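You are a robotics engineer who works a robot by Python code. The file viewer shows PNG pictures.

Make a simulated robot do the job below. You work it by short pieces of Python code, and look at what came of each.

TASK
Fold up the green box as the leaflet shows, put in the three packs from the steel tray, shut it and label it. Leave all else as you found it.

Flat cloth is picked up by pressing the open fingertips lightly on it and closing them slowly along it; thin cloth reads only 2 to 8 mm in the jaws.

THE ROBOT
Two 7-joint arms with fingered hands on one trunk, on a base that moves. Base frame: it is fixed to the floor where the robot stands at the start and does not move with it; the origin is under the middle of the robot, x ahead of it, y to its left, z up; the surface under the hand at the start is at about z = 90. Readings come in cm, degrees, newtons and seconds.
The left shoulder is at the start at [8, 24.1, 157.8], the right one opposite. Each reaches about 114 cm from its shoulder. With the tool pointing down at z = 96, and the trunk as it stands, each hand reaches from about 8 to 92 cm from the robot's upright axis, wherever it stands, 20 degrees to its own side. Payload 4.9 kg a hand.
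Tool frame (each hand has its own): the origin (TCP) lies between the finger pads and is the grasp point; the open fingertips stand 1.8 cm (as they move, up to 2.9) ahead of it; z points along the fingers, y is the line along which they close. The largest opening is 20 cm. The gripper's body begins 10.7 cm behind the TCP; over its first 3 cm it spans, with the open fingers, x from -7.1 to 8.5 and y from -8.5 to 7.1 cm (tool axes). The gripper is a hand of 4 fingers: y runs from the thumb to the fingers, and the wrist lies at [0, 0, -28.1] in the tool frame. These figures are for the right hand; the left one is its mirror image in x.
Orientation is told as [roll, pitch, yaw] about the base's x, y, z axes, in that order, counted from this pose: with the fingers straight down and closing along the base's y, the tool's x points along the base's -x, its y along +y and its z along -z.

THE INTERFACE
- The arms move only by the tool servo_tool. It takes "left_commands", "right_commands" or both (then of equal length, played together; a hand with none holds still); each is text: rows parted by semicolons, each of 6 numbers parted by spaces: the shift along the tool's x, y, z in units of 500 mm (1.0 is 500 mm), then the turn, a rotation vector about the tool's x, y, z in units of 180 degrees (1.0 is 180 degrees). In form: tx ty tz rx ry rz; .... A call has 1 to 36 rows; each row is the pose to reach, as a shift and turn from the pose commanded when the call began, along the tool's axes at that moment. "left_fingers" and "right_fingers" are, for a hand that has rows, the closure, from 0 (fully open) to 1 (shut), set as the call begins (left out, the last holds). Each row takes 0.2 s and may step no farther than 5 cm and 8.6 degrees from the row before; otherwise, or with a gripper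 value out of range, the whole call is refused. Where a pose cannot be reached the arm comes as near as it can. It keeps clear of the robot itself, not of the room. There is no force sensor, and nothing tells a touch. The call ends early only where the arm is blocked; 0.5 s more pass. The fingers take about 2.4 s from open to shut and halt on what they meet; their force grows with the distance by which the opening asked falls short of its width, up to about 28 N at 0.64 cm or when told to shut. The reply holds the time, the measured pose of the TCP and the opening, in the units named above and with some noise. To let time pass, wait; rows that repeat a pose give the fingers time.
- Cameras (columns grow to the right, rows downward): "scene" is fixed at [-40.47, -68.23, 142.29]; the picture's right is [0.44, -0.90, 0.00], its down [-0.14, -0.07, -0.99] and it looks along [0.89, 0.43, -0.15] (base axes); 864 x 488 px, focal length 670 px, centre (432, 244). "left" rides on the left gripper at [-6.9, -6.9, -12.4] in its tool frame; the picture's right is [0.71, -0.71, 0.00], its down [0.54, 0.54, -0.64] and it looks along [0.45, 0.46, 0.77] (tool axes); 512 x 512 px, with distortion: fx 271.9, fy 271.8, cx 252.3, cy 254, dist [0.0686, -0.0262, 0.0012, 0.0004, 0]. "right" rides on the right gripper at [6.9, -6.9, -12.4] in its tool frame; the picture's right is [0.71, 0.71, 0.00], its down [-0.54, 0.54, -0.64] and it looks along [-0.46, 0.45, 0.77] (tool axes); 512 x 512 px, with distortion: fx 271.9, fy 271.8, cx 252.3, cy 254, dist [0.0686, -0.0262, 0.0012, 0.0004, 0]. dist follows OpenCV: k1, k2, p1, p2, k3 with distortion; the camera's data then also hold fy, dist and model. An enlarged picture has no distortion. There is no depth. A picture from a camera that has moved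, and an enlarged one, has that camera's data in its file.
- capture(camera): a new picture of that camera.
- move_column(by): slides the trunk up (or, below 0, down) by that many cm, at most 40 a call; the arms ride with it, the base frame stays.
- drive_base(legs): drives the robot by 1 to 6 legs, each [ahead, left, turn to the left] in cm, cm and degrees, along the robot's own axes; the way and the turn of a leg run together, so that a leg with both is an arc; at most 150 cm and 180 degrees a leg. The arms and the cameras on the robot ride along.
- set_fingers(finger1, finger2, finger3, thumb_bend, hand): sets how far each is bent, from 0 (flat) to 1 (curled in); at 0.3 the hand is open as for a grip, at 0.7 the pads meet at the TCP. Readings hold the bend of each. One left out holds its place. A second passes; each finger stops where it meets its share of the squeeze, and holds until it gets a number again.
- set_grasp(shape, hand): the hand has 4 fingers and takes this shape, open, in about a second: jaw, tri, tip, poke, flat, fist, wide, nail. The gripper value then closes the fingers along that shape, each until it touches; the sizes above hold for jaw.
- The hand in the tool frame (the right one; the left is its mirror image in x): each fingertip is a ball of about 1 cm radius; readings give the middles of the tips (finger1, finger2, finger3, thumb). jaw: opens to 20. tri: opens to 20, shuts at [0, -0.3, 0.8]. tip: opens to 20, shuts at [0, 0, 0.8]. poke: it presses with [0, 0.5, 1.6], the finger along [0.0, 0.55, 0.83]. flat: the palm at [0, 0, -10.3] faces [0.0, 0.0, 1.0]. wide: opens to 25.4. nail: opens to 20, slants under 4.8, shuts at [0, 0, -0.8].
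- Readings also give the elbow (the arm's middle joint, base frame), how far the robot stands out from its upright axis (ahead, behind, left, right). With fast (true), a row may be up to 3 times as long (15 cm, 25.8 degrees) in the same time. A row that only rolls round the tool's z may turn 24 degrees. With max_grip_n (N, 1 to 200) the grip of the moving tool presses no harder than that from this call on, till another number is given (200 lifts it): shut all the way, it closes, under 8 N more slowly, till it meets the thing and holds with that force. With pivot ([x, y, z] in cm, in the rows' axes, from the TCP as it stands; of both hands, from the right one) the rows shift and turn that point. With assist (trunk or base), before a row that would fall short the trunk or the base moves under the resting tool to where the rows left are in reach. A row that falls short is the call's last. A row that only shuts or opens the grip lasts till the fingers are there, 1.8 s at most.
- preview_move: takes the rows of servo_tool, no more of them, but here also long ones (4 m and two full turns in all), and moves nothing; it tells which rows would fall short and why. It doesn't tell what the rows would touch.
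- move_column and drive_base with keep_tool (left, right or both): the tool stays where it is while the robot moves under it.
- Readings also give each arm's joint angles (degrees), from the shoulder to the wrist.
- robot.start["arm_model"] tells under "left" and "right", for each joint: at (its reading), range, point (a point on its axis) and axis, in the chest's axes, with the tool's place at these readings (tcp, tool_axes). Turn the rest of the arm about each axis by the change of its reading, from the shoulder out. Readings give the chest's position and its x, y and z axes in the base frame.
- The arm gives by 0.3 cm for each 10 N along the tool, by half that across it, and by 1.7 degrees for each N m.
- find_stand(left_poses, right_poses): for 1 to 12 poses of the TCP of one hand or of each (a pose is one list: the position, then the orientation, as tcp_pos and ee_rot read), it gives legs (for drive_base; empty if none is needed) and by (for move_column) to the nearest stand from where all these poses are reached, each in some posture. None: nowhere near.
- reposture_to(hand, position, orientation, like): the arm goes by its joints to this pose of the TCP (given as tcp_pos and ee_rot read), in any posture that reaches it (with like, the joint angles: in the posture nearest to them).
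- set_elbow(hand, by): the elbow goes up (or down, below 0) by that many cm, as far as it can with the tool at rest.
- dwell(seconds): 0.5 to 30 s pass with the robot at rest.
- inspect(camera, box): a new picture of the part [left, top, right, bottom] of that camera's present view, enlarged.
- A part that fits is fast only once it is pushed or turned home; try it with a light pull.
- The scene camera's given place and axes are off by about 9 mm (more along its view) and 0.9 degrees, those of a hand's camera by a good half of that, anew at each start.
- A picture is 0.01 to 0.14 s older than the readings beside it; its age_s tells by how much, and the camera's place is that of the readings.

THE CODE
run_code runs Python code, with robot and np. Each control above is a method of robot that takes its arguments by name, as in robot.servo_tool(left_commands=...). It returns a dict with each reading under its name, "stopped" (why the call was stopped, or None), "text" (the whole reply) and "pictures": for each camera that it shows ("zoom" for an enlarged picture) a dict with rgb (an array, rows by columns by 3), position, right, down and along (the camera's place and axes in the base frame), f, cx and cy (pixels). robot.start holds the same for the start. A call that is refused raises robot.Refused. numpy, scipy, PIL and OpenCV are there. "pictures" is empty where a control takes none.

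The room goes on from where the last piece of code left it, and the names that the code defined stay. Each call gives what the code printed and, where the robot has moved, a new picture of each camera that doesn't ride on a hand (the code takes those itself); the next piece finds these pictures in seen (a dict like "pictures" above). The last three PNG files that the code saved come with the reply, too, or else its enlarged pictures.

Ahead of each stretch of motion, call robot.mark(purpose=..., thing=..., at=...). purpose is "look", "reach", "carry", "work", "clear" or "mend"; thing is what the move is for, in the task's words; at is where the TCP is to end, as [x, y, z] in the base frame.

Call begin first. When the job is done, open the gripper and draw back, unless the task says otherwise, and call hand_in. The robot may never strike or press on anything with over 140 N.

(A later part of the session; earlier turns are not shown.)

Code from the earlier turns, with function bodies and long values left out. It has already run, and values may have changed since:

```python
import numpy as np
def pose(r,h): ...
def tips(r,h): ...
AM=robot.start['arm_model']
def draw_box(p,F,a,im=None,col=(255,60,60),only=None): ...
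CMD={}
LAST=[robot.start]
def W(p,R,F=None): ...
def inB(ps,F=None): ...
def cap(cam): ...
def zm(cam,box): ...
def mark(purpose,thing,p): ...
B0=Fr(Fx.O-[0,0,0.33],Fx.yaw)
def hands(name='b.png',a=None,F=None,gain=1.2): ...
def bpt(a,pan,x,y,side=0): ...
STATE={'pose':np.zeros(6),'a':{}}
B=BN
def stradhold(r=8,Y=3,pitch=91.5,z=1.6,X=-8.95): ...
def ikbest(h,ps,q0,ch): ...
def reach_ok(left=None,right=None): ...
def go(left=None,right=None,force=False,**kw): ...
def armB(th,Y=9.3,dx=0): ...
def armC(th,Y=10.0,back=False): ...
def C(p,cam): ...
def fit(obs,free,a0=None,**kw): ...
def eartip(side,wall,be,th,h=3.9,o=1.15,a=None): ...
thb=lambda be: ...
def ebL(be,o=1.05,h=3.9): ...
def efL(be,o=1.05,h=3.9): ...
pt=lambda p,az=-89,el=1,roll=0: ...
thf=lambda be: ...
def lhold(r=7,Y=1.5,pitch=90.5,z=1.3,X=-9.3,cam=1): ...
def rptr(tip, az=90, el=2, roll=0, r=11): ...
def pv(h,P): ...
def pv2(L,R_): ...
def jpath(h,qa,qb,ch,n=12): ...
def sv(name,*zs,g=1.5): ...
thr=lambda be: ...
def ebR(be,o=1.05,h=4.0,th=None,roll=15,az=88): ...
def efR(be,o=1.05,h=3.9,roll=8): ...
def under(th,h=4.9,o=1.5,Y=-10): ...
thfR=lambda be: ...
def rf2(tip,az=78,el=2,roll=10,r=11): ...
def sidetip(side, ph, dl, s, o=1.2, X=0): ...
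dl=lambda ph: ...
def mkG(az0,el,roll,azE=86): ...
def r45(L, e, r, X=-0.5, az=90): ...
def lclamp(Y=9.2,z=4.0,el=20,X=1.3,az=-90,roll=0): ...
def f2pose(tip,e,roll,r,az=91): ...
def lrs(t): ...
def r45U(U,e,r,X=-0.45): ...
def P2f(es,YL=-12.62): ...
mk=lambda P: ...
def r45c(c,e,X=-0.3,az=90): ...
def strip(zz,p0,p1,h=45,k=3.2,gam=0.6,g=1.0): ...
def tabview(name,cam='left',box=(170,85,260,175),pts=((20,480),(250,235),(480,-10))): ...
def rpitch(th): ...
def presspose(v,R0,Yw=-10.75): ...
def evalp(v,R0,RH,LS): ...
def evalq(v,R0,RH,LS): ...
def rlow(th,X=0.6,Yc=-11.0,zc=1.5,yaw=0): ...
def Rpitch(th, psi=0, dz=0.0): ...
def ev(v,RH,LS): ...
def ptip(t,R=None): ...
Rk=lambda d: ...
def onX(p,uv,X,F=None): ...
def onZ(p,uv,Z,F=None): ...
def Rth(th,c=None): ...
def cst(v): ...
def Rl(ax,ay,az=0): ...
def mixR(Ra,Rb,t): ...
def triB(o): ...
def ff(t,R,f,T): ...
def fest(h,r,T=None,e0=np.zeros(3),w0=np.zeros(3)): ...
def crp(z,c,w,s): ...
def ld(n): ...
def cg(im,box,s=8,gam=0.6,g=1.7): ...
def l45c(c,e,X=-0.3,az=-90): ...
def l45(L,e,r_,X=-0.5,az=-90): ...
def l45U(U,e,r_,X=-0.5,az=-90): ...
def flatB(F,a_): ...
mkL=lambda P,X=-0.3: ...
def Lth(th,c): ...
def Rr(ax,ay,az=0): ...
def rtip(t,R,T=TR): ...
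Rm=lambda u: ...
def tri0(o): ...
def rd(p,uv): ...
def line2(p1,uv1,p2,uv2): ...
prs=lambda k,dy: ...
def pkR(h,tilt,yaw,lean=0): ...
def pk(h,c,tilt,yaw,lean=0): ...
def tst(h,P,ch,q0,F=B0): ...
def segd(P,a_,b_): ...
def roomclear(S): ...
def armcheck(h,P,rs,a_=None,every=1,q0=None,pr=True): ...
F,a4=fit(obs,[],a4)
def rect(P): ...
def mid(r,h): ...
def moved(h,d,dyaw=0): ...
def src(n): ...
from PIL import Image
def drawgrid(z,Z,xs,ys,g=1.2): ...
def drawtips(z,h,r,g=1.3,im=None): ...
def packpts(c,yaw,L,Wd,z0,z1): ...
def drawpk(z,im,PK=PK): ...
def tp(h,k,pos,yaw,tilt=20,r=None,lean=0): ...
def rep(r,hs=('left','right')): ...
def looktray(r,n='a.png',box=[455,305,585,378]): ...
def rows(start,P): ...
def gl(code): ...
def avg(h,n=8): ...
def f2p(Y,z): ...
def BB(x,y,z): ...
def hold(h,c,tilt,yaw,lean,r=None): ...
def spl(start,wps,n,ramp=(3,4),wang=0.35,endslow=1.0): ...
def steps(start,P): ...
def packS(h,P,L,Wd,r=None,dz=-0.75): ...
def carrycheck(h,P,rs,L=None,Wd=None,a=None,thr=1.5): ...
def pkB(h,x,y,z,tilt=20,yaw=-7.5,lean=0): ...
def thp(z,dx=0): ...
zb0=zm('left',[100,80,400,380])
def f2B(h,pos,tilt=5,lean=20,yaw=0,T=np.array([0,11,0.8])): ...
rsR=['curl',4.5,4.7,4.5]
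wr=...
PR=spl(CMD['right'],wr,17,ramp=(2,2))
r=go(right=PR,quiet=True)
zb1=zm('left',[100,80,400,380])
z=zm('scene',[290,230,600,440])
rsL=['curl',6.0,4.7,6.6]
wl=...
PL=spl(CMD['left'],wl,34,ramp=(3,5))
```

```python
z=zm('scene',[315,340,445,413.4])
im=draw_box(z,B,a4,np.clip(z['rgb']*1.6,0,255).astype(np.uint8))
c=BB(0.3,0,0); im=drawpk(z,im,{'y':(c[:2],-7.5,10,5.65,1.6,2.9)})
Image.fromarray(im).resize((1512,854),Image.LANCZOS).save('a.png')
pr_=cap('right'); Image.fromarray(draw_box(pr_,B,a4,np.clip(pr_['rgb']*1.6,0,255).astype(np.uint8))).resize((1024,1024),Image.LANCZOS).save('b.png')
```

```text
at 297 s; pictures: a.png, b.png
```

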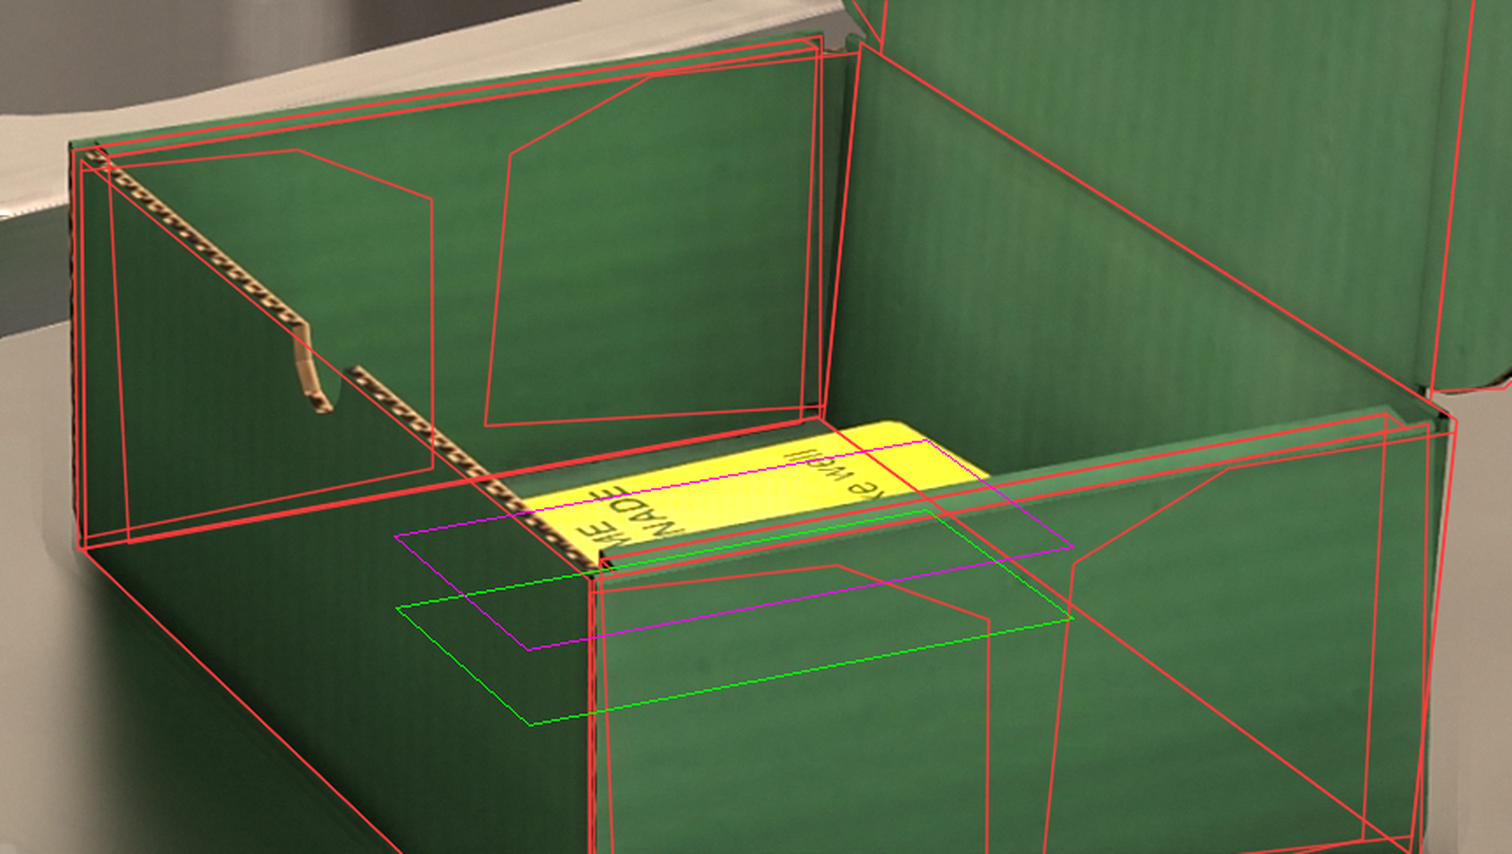

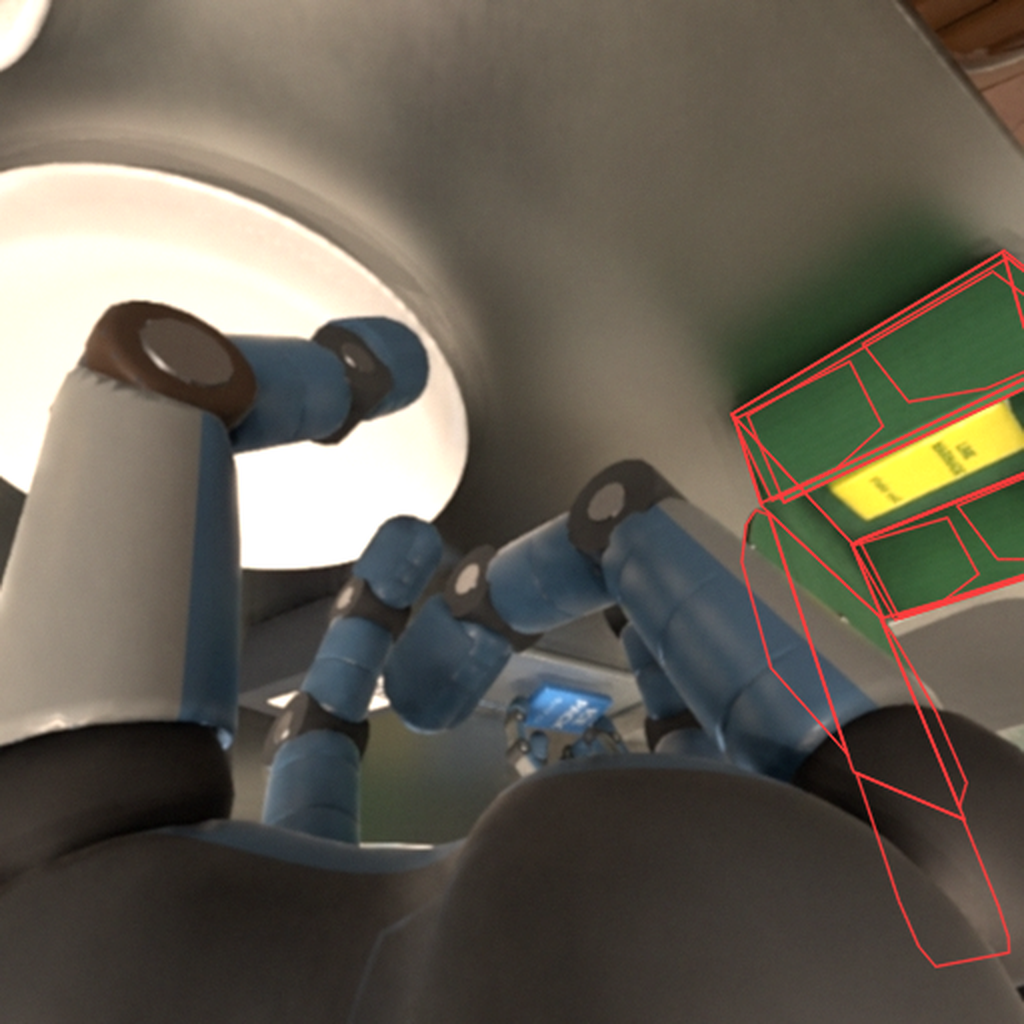

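```python
wl[-3]=hold('left',BB(-0.5,1.0,11.8),20,-7.5,0); wl[-2]=hold('left',BB(0,0.3,8),20,-7.5,0); wl[-1]=hold('left',BB(0.2,0.3,4.85),20,-7.5,0)
PL=spl(CMD['left'],wl,34,ramp=(3,5))
mark('carry','ice pack into the green box',PL[-1][0])
r=go(left=PL,quiet=True); rep(r,['left'])
ps=hands('b.png',None,gain=1.5); z=zm('scene',[290,280,490,440]); sv('a.png',z)
```

```text
left bend [1.0, 0.5, 0.55, 0.48] f2 [-1.28 -9.43  4.93] th [0.34 3.01 4.84] span 12.55 tool [0.04, 5.98, 0.73] [-0.02, -6.57, 0.86] meas-cmd [ 0.02 -0.04  0.02]
at 304 s; pictures: scene, b.png, a.png
```

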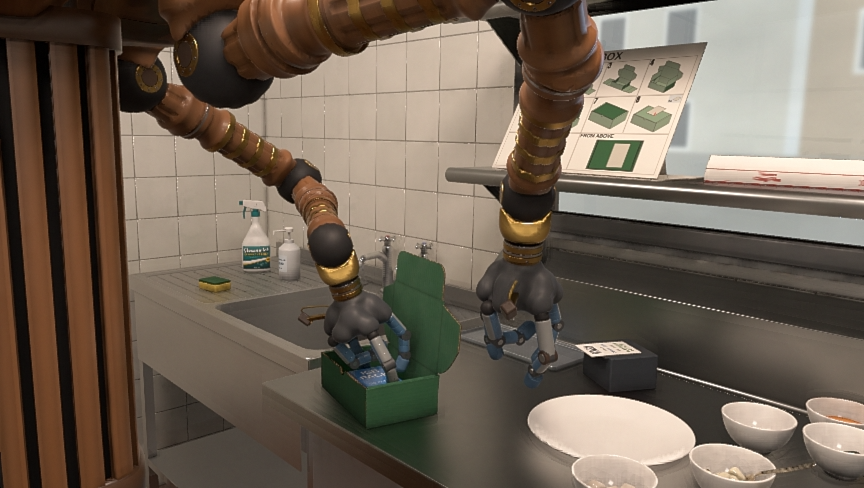

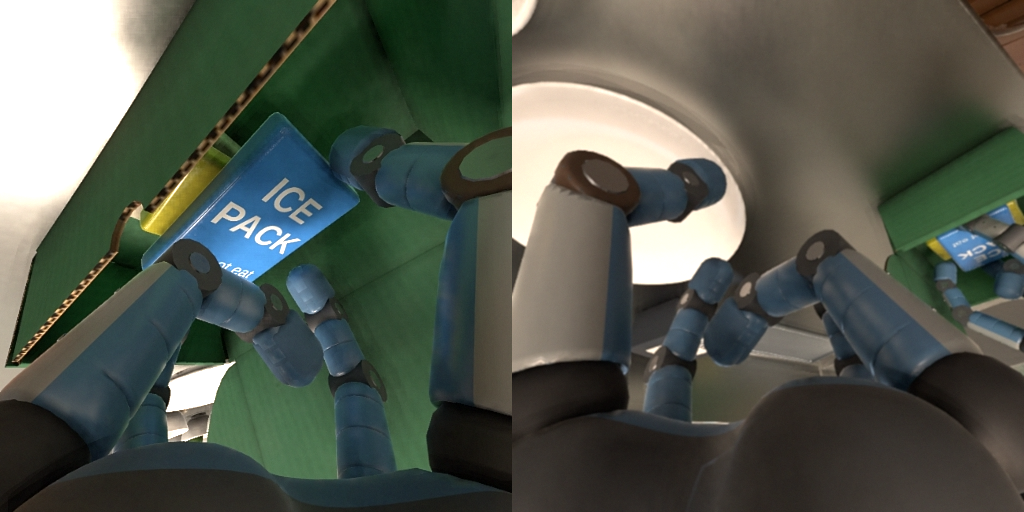

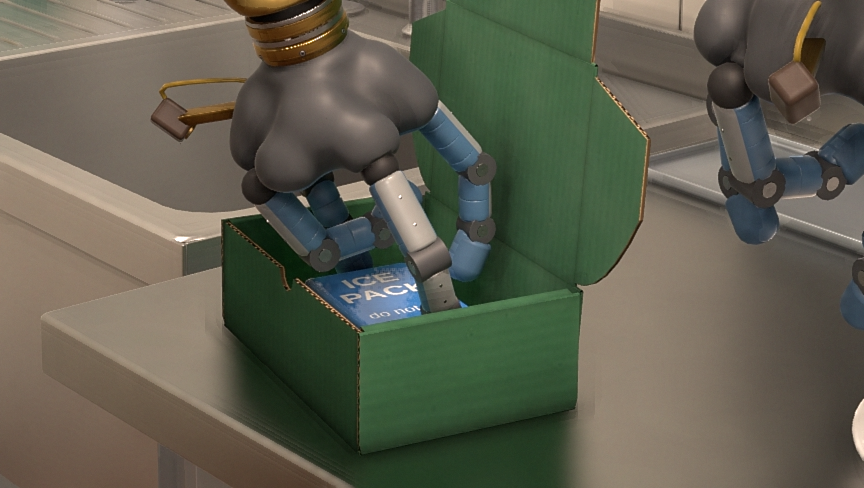

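```python
mark('clear','ice pack in the green box',CMD['left'][0])
r=robot.set_fingers(finger2=0.47,thumb_bend=0.455,hand='left'); LAST[0]=r; rep(r,['left'])
rsL=['curl',6.75,4.7,7.1]
wl=[pkB('left',-0.1,0.0,8),pkB('left',-0.5,1.5,11,19),pkB('left',-0.9,9,12,16,lean=-3),pkB('left',-0.5,19,12.6,14,lean=-7),pkB('left',1.2,27,13.8,10,lean=-10)]
PL=spl(CMD['left'],wl,12,ramp=(2,1))
print(steps(CMD['left'],PL)); carrycheck('left',PL,rsL); print(pv('left',PL))
wl2=[f2B('left',[6,21.5,17],7,10),f2B('left',[9.6,19.8,17.6],5,10)]
PL2=spl(PL[-1],wl2,7,ramp=(0,2)); carrycheck('left',PL2,[11,11,11,11])
q=armcheck('left',PL+PL2,rsL,a4,every=3)
_=hands('b.png',None,gain=1.5)
```

```text
left bend [1.0, 0.47, 0.55, 0.45] f2 [ -1.33 -10.17   4.78] th [0.53 3.86 4.86] span 14.16 tool [0.01, 6.75, 0.82] [0.03, -7.41, 0.81] meas-cmd [ 0.06 -0.01 -0.03]
[3.4 1.9]
l 0 [-0.2 -0.1  6.6] {'lid': 1.2, 'sL': 1.4, 'iL': 1.4} {} pack {}
every row is in reach
l 0 [-1. -4.  7.] [  19.   65. -118.  123.   34.  -87.   17.] 0.0 el [ 2. 37. 41.] {} {'lid': 1.2, 'sL': 1.4, 'iL': 1.4}
l 3 [-1.  0. 13.] [  25.   70. -115.  132.   41.  -89.   15.] 0.0 el [ 2. 42. 45.] {} {}
l 6 [-0. 10. 13.] [  43.   76. -121.  137.   42.  -77.    5.] 0.0 el [-3. 54. 49.] {} {}
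l 9 [ 2. 19. 14.] [  57.   84. -122.  137.   50.  -62.   -9.] 0.0 el [-10.  62.  55.] {} {}
l 12 [ 5. 25. 15.] [  62.   91. -122.  131.   64.  -53.  -23.] 0.0 el [-13.  65.  60.] {} {}
l 15 [10. 28. 16.] [  61.   94. -120.  124.   76.  -51.  -33.] 0.0 el [-12.  64.  63.] {} {}
l 18 [13. 26. 16.] [  56.   94. -118.  118.   82.  -53.  -36.] 0.0 el [-9. 62. 63.] {} {}
at 305 s; pictures: scene, b.png
```

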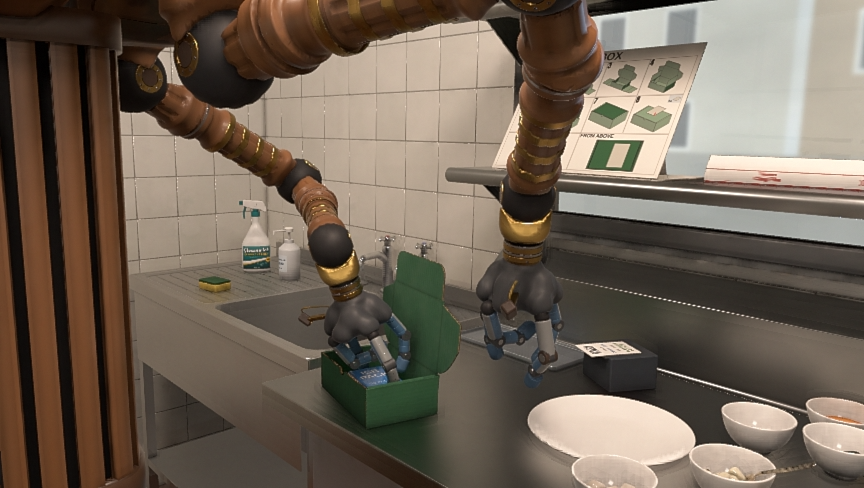

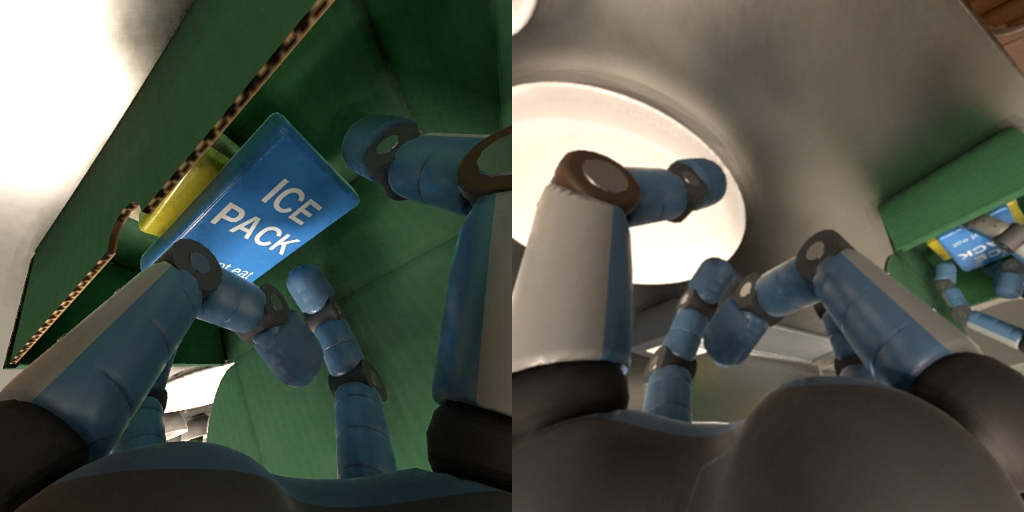

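```python
s=cap('scene')
for uv in [(358,284),(386,291),(424,290),(361,268)]:
    print(uv,[onZ(s,uv,zz,B0).round(0).tolist() for zz in (0,5,10,15)])
sv('a.png',zm('scene',[300,210,460,300]))
```

```text
(358, 284) [[49.0, 88.0, -0.0], [38.0, 69.0, 5.0], [27.0, 50.0, 10.0], [15.0, 31.0, 15.0]]
(386, 291) [[51.0, 74.0, 0.0], [40.0, 56.0, 5.0], [29.0, 38.0, 10.0], [17.0, 21.0, 15.0]]
(424, 290) [[63.0, 68.0, 0.0], [50.0, 51.0, 5.0], [38.0, 34.0, 10.0], [25.0, 17.0, 15.0]]
(361, 268) [[64.0, 111.0, 0.0], [52.0, 90.0, 5.0], [39.0, 69.0, 10.0], [26.0, 48.0, 15.0]]
at 305 s; pictures: a.png
```

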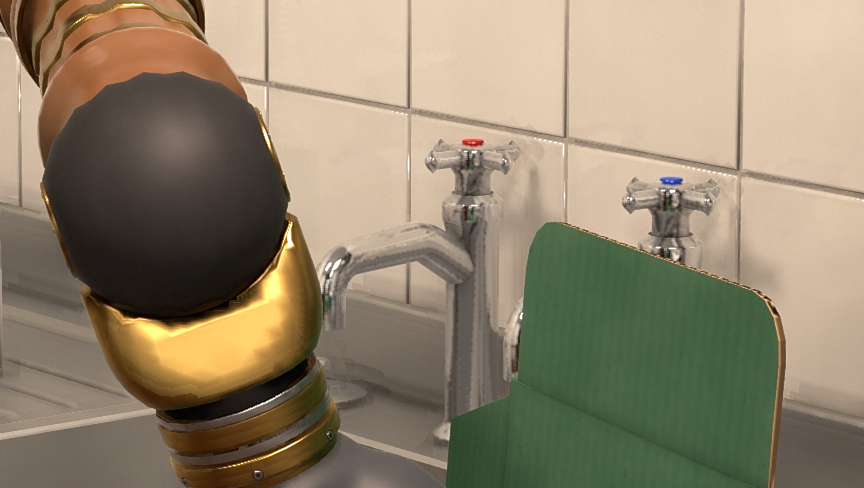

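```python
mark('clear','ice pack; left hand goes to the left dust flap',PL2[-1][0])
r=go(left=PL,quiet=True,max_grip_n=28)
PL2=spl(CMD['left'],wl2,9,ramp=(0,3))
PR2=spl(CMD['right'],[f2B('right',[9.5,-19.5,17.6],5,10)],9,ramp=(0,0))
mark('reach','dust flaps of the lid',PL2[-1][0])
r=go(left=PL2,right=PR2,lf=0,rf=0,quiet=True,max_grip_n=28); rep(r); print(r['left_shape'],r['right_shape'],r['left_fingertips'],r['right_fingertips'])
ps=hands('b.png',a4,gain=1.5); z=zm('scene',[290,235,570,440]); im=draw_box(z,B,a4,drawtips(z,'right',r,1.5)); Image.fromarray(drawtips(z,'left',r,im=im)).resize((1512,854),Image.LANCZOS).save('a.png')
```

```text
left bend [0.3, 0.3, 0.3, 0.29] f2 [11.37 14.94 17.67] th [14.48 36.35 13.97] span 21.95 tool [0.01, 10.94, 0.74] [-0.04, -11.01, 0.75] meas-cmd [-0.01 -0.05  0.07]
right bend [0.3, 0.3, 0.3, 0.3] f2 [  6.21 -24.11  17.53] th [  3.72 -45.59  13.73] span 21.95 tool [0.0, 11.02, 0.79] [-0.04, -10.93, 0.79] meas-cmd [ 0.03 -0.09 -0.09]
jaw jaw [[-10.96, -0.03, 0.78], [0.01, 10.94, 0.74], [11.02, 0.0, 0.77], [-0.04, -11.01, 0.75]] [[11.02, -0.02, 0.78], [0.0, 11.02, 0.79], [-10.92, -0.01, 0.79], [-0.04, -10.93, 0.79]]
at 311 s; pictures: scene, b.png, a.png
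```

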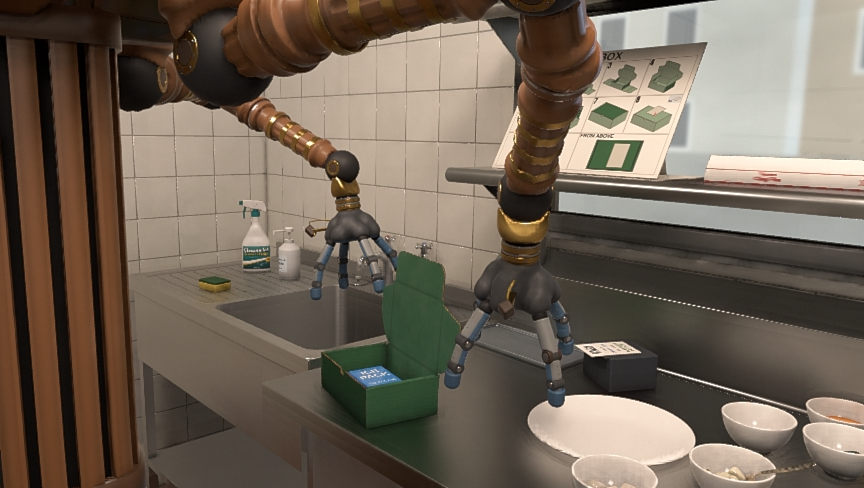

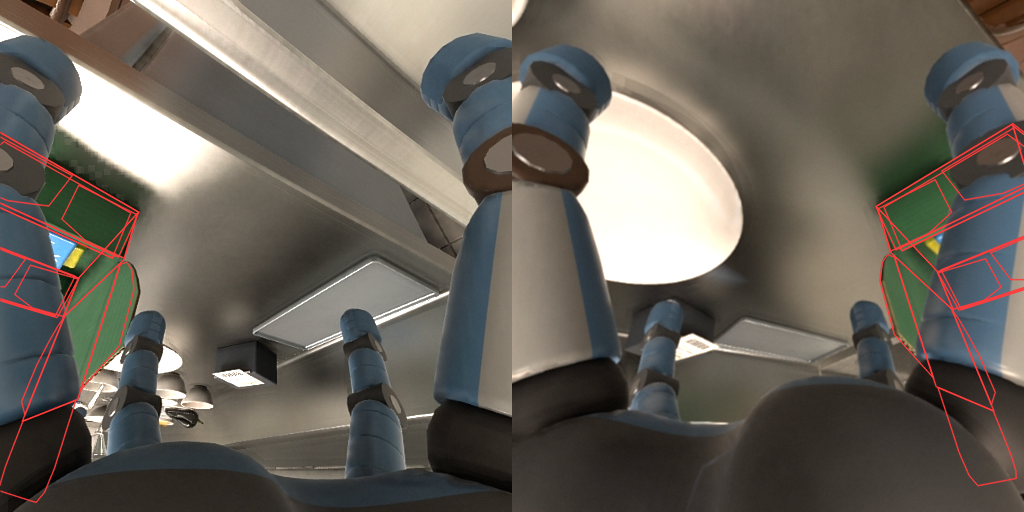

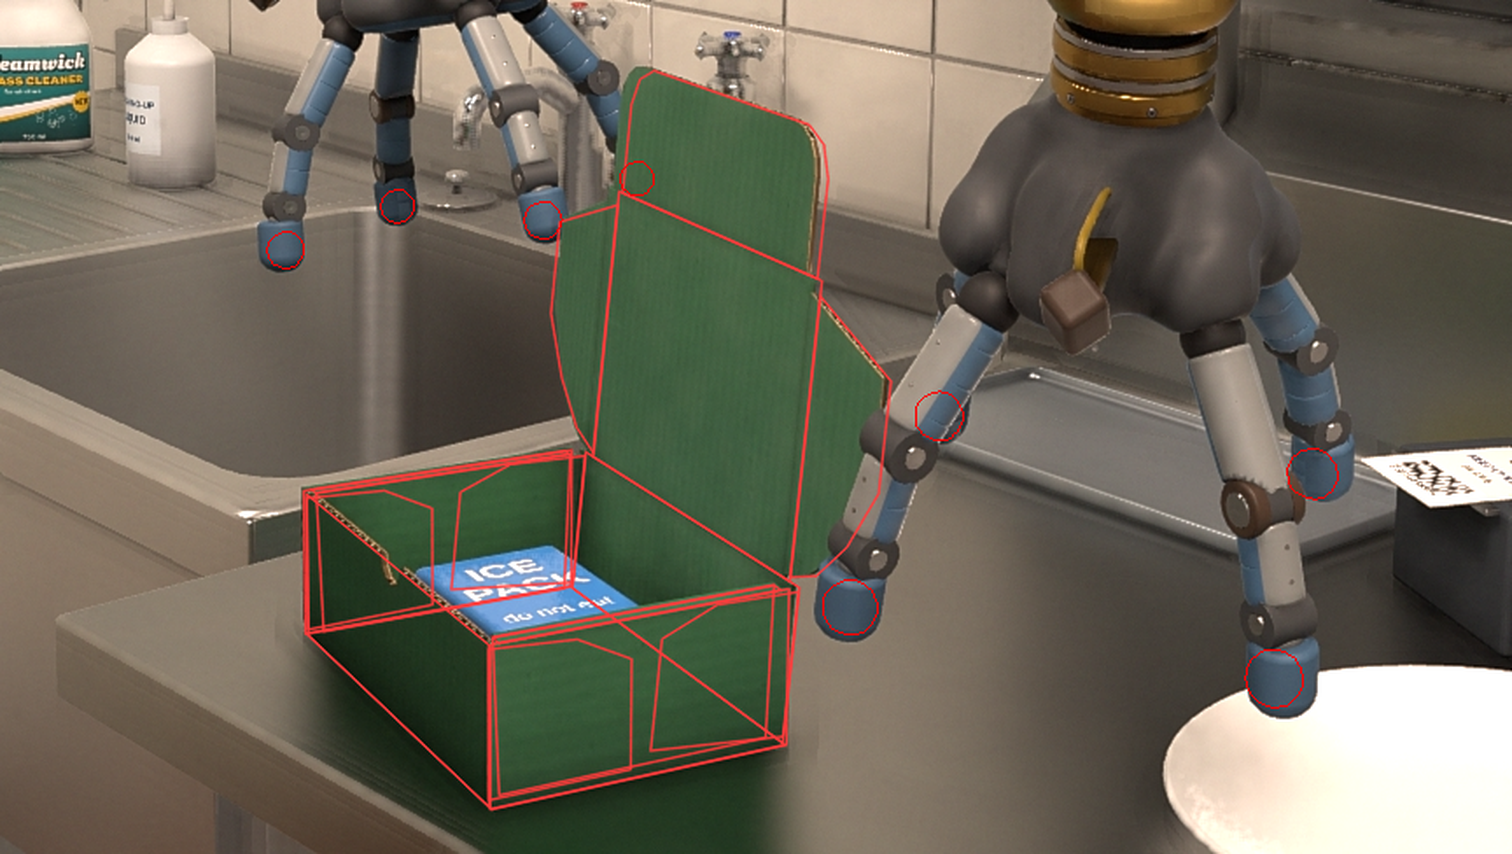

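```python
r=LAST[0]
zl=zm('left',[40,240,220,420]); zr=zm('right',[290,230,470,410])
il=drawtips(zl,'left',r,im=draw_box(zl,B,a4,np.clip(zl['rgb']*1.5,0,255).astype(np.uint8)))
ir=drawtips(zr,'right',r,im=draw_box(zr,B,a4,np.clip(zr['rgb']*1.8,0,255).astype(np.uint8)))
Image.fromarray(np.hstack([il,ir])).resize((1536,768),Image.LANCZOS).save('b.png')
zs=zm('scene',[365,245,505,324]); Image.fromarray(drawtips(zs,'left',r,im=draw_box(zs,B,a4,np.clip(zs['rgb']*1.6,0,255).astype(np.uint8)))).resize((1512,854),Image.LANCZOS).save('a.png')
for h in('left','right'): print(B.b(tips(r,h)).round(2))
```

```text
[[-1.15 30.63 14.77]
 [ 9.59 19.82 17.67]
 [20.74 30.59 16.82]
 [ 9.9  41.45 13.97]]
[[ -1.27 -30.42  14.67]
 [  9.57 -19.57  17.53]
 [ 20.59 -30.45  16.57]
 [  9.89 -41.18  13.73]]
at 311 s; pictures: b.png, a.png
```

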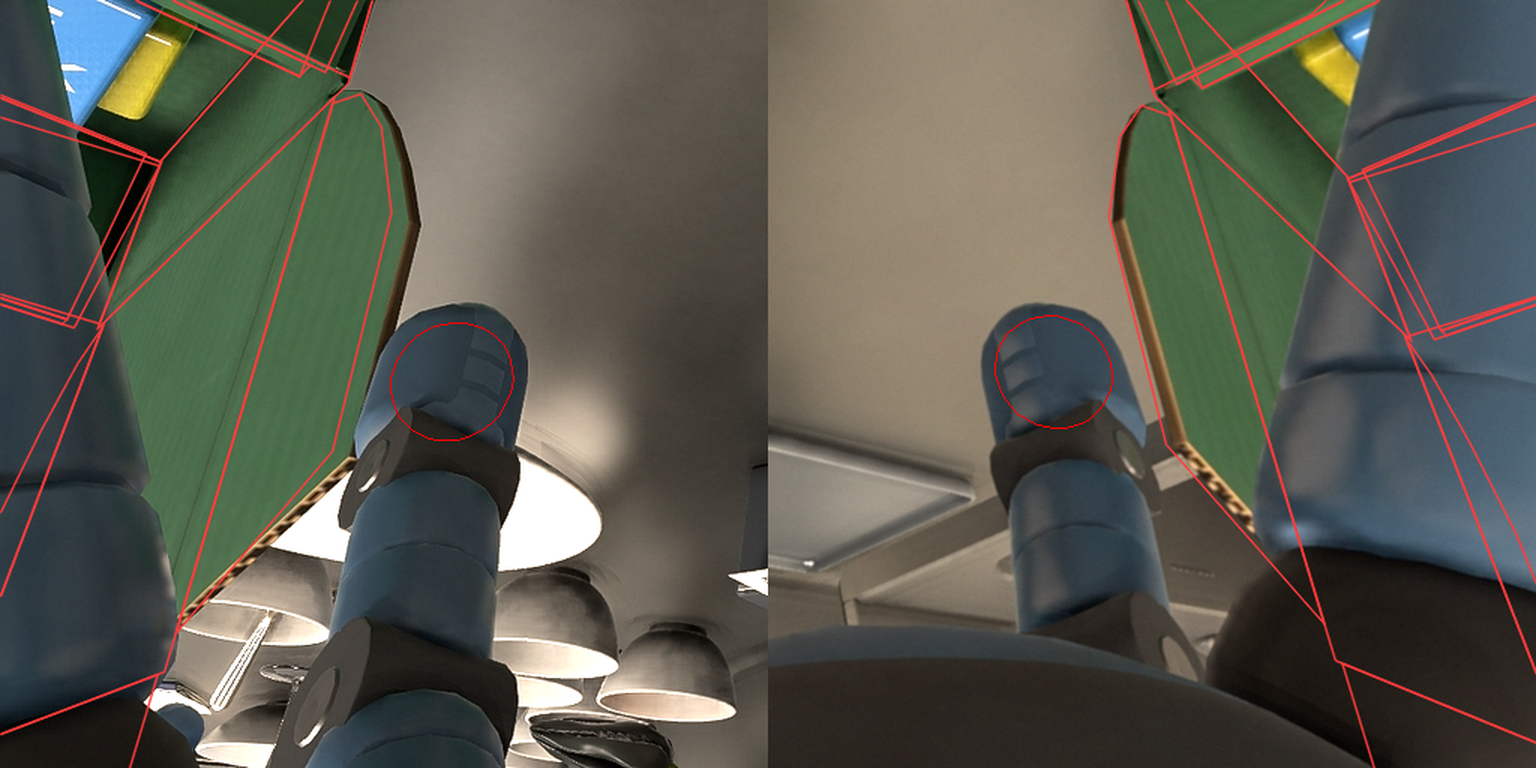

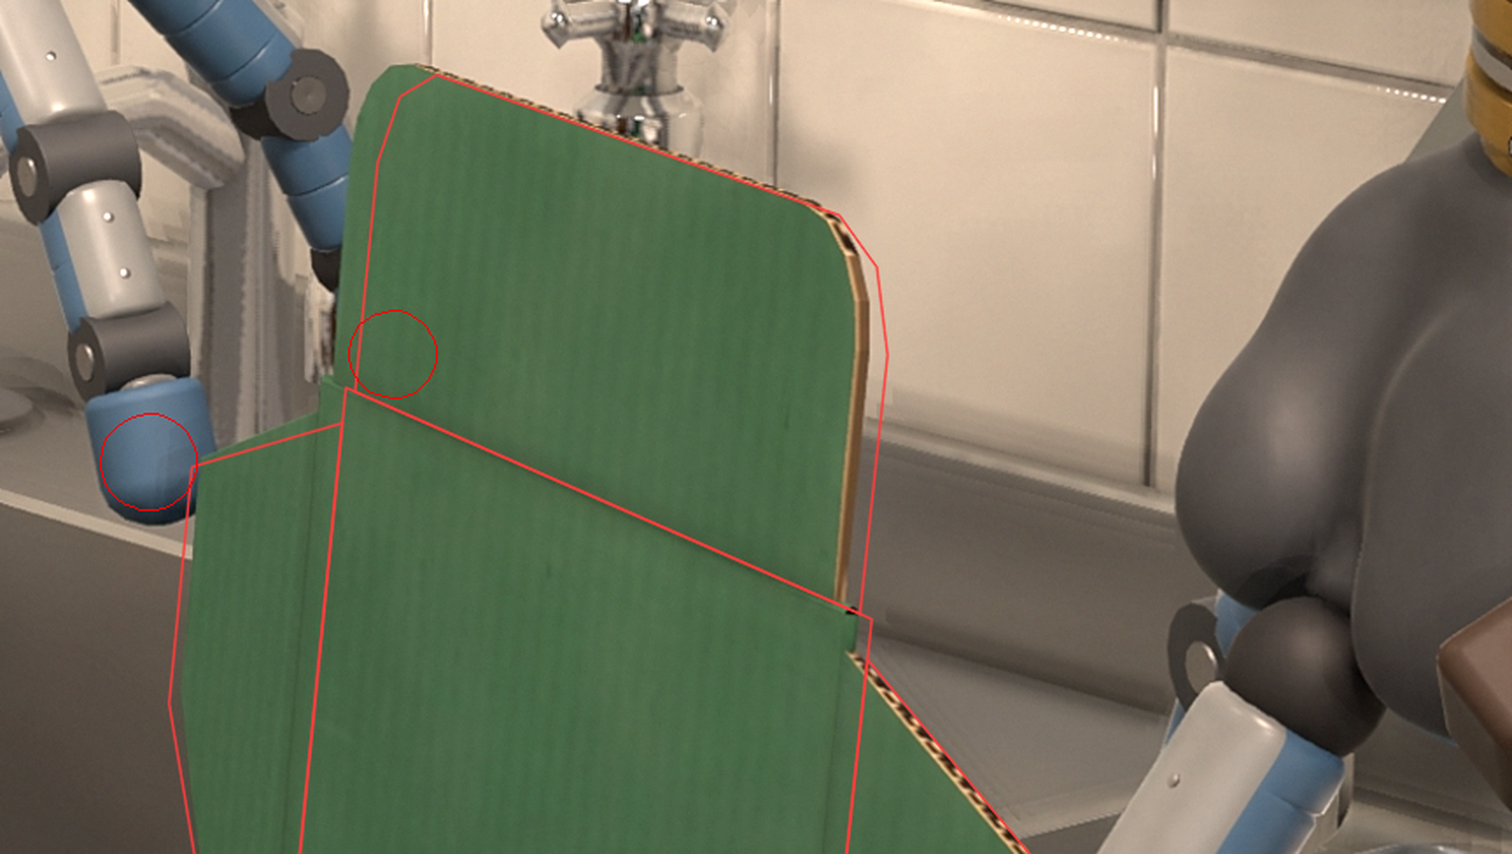

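```python
print(STATE['pose'])
print('triL',triB([(zl,(352/1.5,458/1.5)),(zs,(196/1.75,466/1.75))]) if 1 else 0)
```

```text
(obs, free, a0=None, **kw)
[-0.72 -3.46  0.01 -7.48  0.05 -0.12]
triL (array([ 9.32, 16.78, 18.32]), ([0.1, 0.1],))
at 311 s; pictures: none, as the robot has not moved
```

```python
k=1/1.75; m=1/1.5
obs=[(zs,(321*k,378*k),'lid',28.1,10.05,0),(zs,(855*k,610*k),'lid',28.1,-10.05,0),(zs,(196*k,466*k),'dL',25.2,16.4,0),(z,(884*k,380*k),'dR',25.2,-16.4,0),
(zl,(352*m,458*m),'dL',25.2,16.4,0),(zl,(414*m,224*m),'dL',20.3,16.4,0),(zr,(415*m,445*m),'dR',25.2,-16.4,0),(zr,(351*m,220*m),'dR',20.3,-16.4,0)]
a5=dict(a4); a5.setdefault('dL',0); a5.setdefault('t',0)
F,a5=fit(obs,['l','dL','dR'],a5,ps=(0.2,0.2,0.05,0.5,0.2,0.2),store=False)
for nm,y in(('dL',16.4),('dR',-16.4)):
    print(nm,[B.b(F.w(bpt(a5,nm,x,y,0))).round(2) for x in(20.3,25.2)], B.b(F.w(bpt(a5,'lid',24.3,np.sign(y)*10.05,0))).round(2))
print(triB([(zr,(415*m,445*m)),(z,(884*k,380*k))]))
print(bpt(a5,'lid',14.3,10.05,0))
```

```text
pose [-0.65 -3.37  0.04 -7.08 -0.06  0.03] {'l': (np.float64(1.6), np.float64(0.8)), 'dL': (np.float64(-6.2), np.float64(1.5)), 'dR': (np.float64(1.0), np.float64(1.4))} res mm [1.  0.7 1.6 0.6 0.5 1.  0.1 0.4]
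dL [array([ 9.  , 16.69, 13.4 ]), array([ 9.36, 16.69, 18.34])] [ 8.65 10.3  17.48]
dR [array([  8.44, -16.41,  13.45]), array([  8.79, -16.41,  18.38])] [  8.79 -10.    17.47]
(array([  8.78, -16.46,  18.37]), ([0.03, 0.03],))
[ 7.95 10.15  7.36]
at 311 s; pictures: none, as the robot has not moved
```

```python
ph=np.radians(28); RB=1.25
def edgepose(h,Ex,Ey,z,tilt=5):
    s_=1 if h=='left' else -1
    return f2B(h,[Ex+RB*np.sin(ph),Ey+s_*(RB*np.cos(ph)+0.35),z],tilt,10)
PL=[edgepose('left',9.5,17.6,17.6),edgepose('left',9.35,16.9,17.6)]; PR=[edgepose('right',8.9,-17.3,17.6),edgepose('right',8.8,-16.63,17.6)]
for t,d in((0.03,0.08),(0.2,0.15),(0.45,0.22),(0.72,0.3),(1,0.4)):
    PL.append(edgepose('left',9.28+(5.65-9.28)*t,16.7-d,17.6)); PR.append(edgepose('right',8.72+(5.65-8.72)*t,-16.43+d,17.6))
mark('work','dust flaps of the lid (fold them in)',PR[-1][0])
r=go(left=PL,right=PR,quiet=True)
def rep2(r):
    for h in('left','right'):
        print(h,'f2',B.b(tips(r,h))[1].round(2),'tool',r[h+'_fingertips'][1],'meas-cmd',(inB(pose(r,h))[0]-inB(CMD[h])[0]).round(2))
def look3(r,a=None,F=None,sb=[300,235,520,440]):
    global zl,zr,zs
    zl=zm('left',[0,170,260,430]); zr=zm('right',[250,160,510,420]); zs=zm('scene',sb)
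    ims=[]
    for zz,g in((zl,1.5),(zr,1.8),(zs,1.6)):
        im=np.clip(zz['rgb']*float(g),0,255).astype(np.uint8)
        ims.append(draw_box(zz,F or B,a,im) if a else im)
    Image.fromarray(np.hstack(ims[:2])).resize((1536,768),Image.LANCZOS).save('b.png')
    Image.fromarray(ims[2]).resize((1512,854),Image.LANCZOS).save('a.png')
rep2(r); look3(r)
```

```text
left f2 [ 6.36 17.78 17.52] tool [0.01, 10.94, 0.74] meas-cmd [ 0.12 -0.04 -0.1 ]
right f2 [  6.34 -17.62  17.47] tool [0.0, 10.89, 0.77] meas-cmd [ 0.08 -0.02 -0.14]
at 313 s; pictures: scene, b.png, a.png
```

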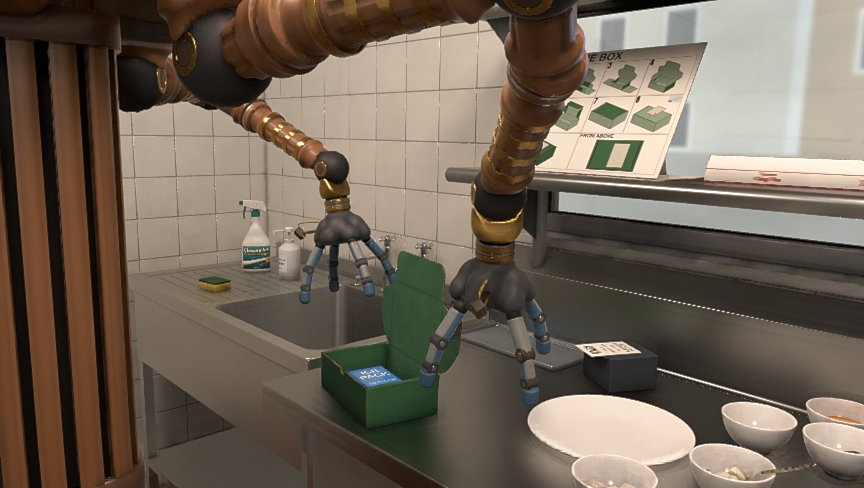

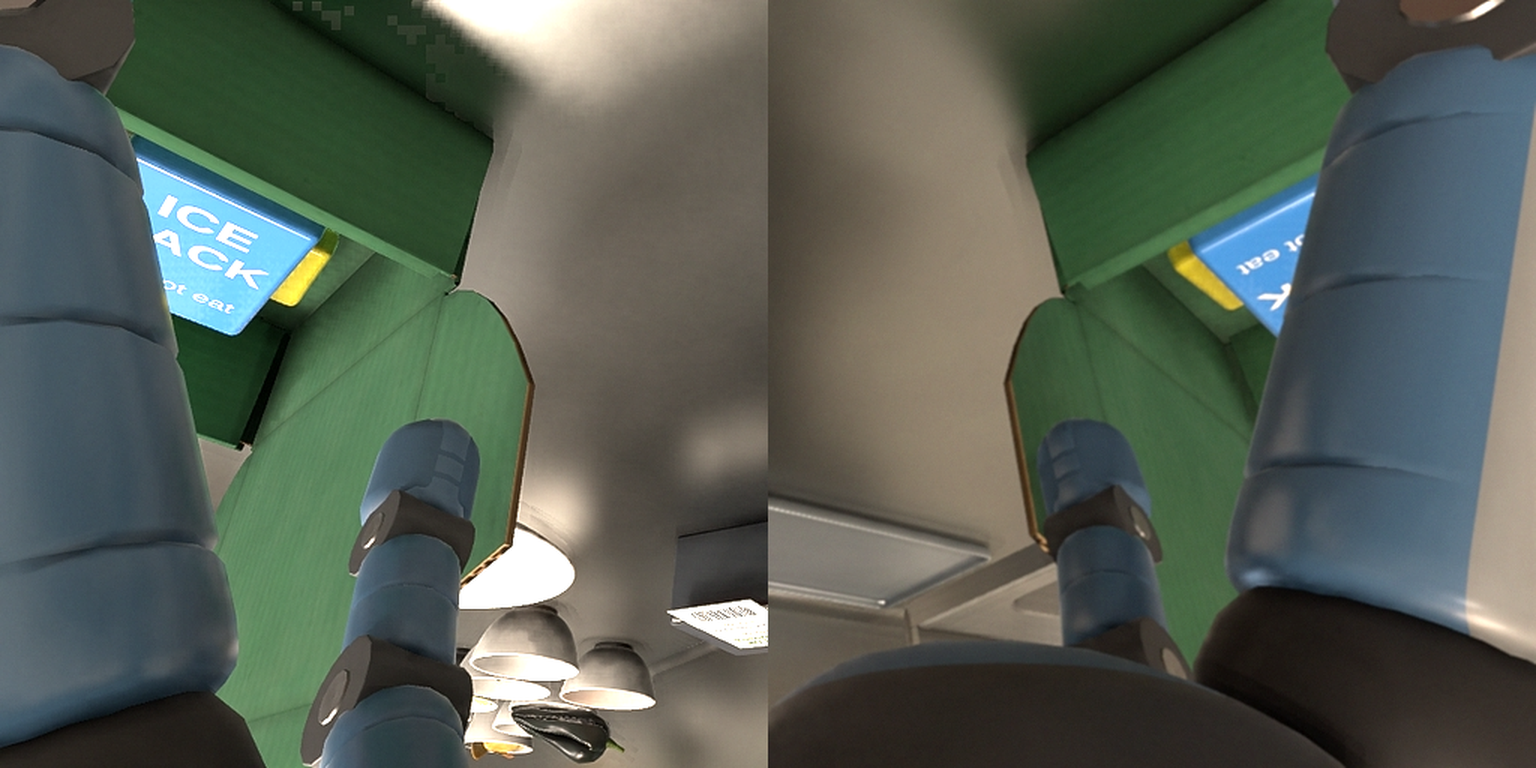

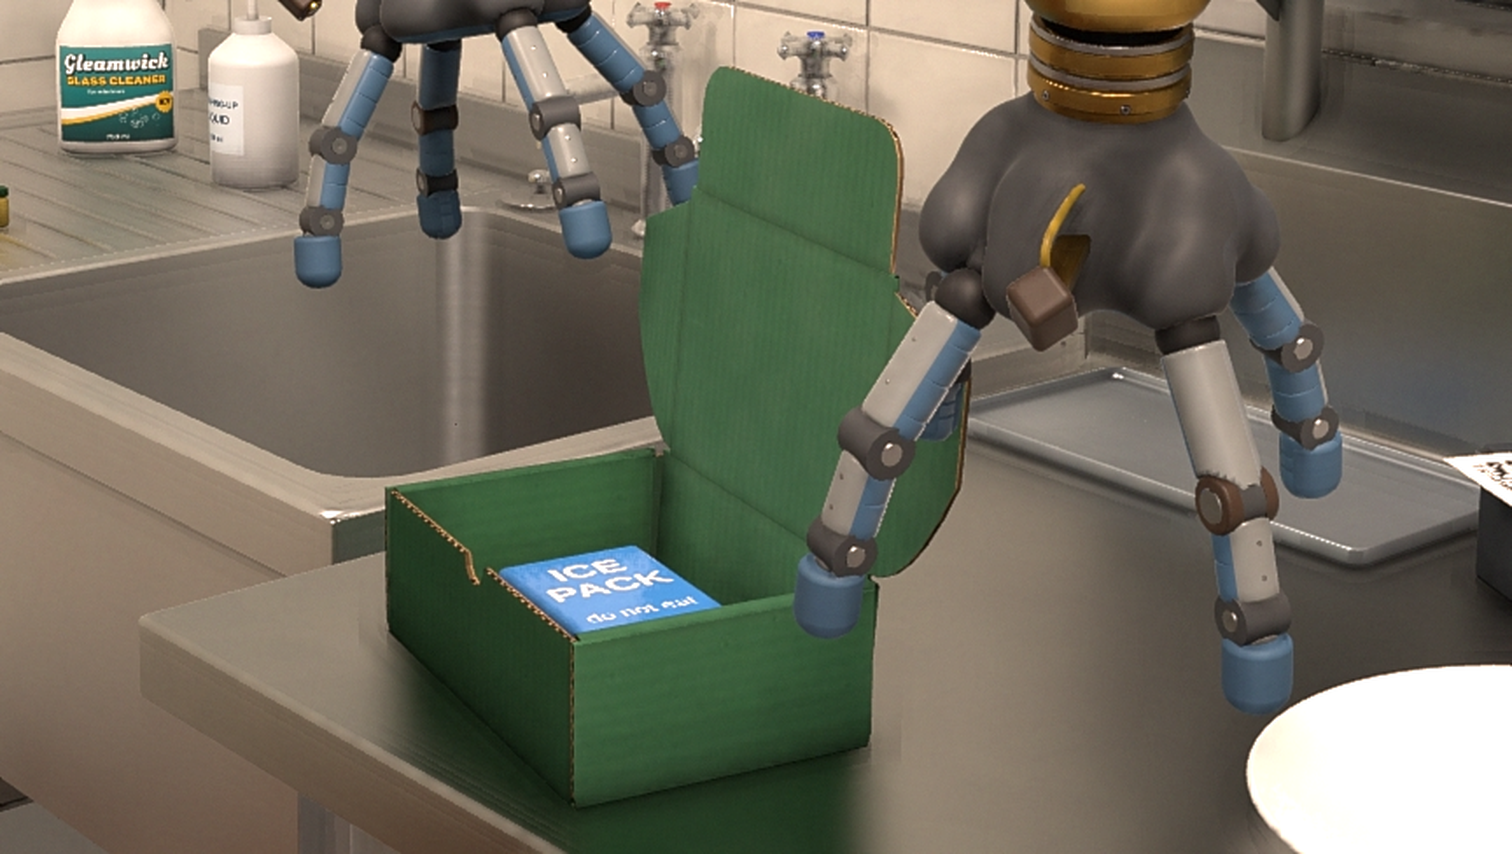

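```python
obs=[(zl,(511*m,545*m),'dL',25.2,16.4,0),(zl,(531*m,385*m),'dL',20.3,16.4,0),(zr,((1042-768)*m,547*m),'dR',25.2,-16.4,0),(zr,((1008-768)*m,384*m),'dR',20.3,-16.4,0),
(zs,(646*k,218*k),'dL',25.2,16.4,0),(zs,(696*k,185*k),'lid',28.1,10.05,0),(zs,(896*k,278*k),'lid',28.1,-10.05,0)]
F,a6=fit(obs,['l','dL','dR'],a5,ps=(0.3,0.3,0.05,0.5,0.2,0.2),store=False)
for nm,y in(('dL',16.4),('dR',-16.4)):
    print(nm,[B.b(F.w(bpt(a6,nm,x,y,0))).round(2) for x in(20.3,25.2)], B.b(F.w(bpt(a6,'lid',24.3,np.sign(y)*10.05,0))).round(2))
print(triB([(zl,(511*m,545*m)),(zs,(646*k,218*k))]))
look3(r,a5)
```

```text
pose [-0.56 -3.32  0.09 -7.64 -0.1   0.05] {'l': (np.float64(1.8), np.float64(1.2)), 'dL': (np.float64(-4.3), np.float64(1.5)), 'dR': (np.float64(0.8), np.float64(1.7))} res mm [1.  1.  1.8 0.7 0.4 1.4 0.4]
dL [array([ 9.02, 16.67, 13.49]), array([ 9.36, 16.67, 18.43])] [ 8.79 10.27 17.55]
dR [array([  8.35, -16.44,  13.5 ]), array([  8.69, -16.44,  18.44])] [  8.73 -10.03  17.53]
(array([ 9.39, 16.79, 18.43]), ([0.04, 0.04],))
at 313 s; pictures: b.png, a.png
```

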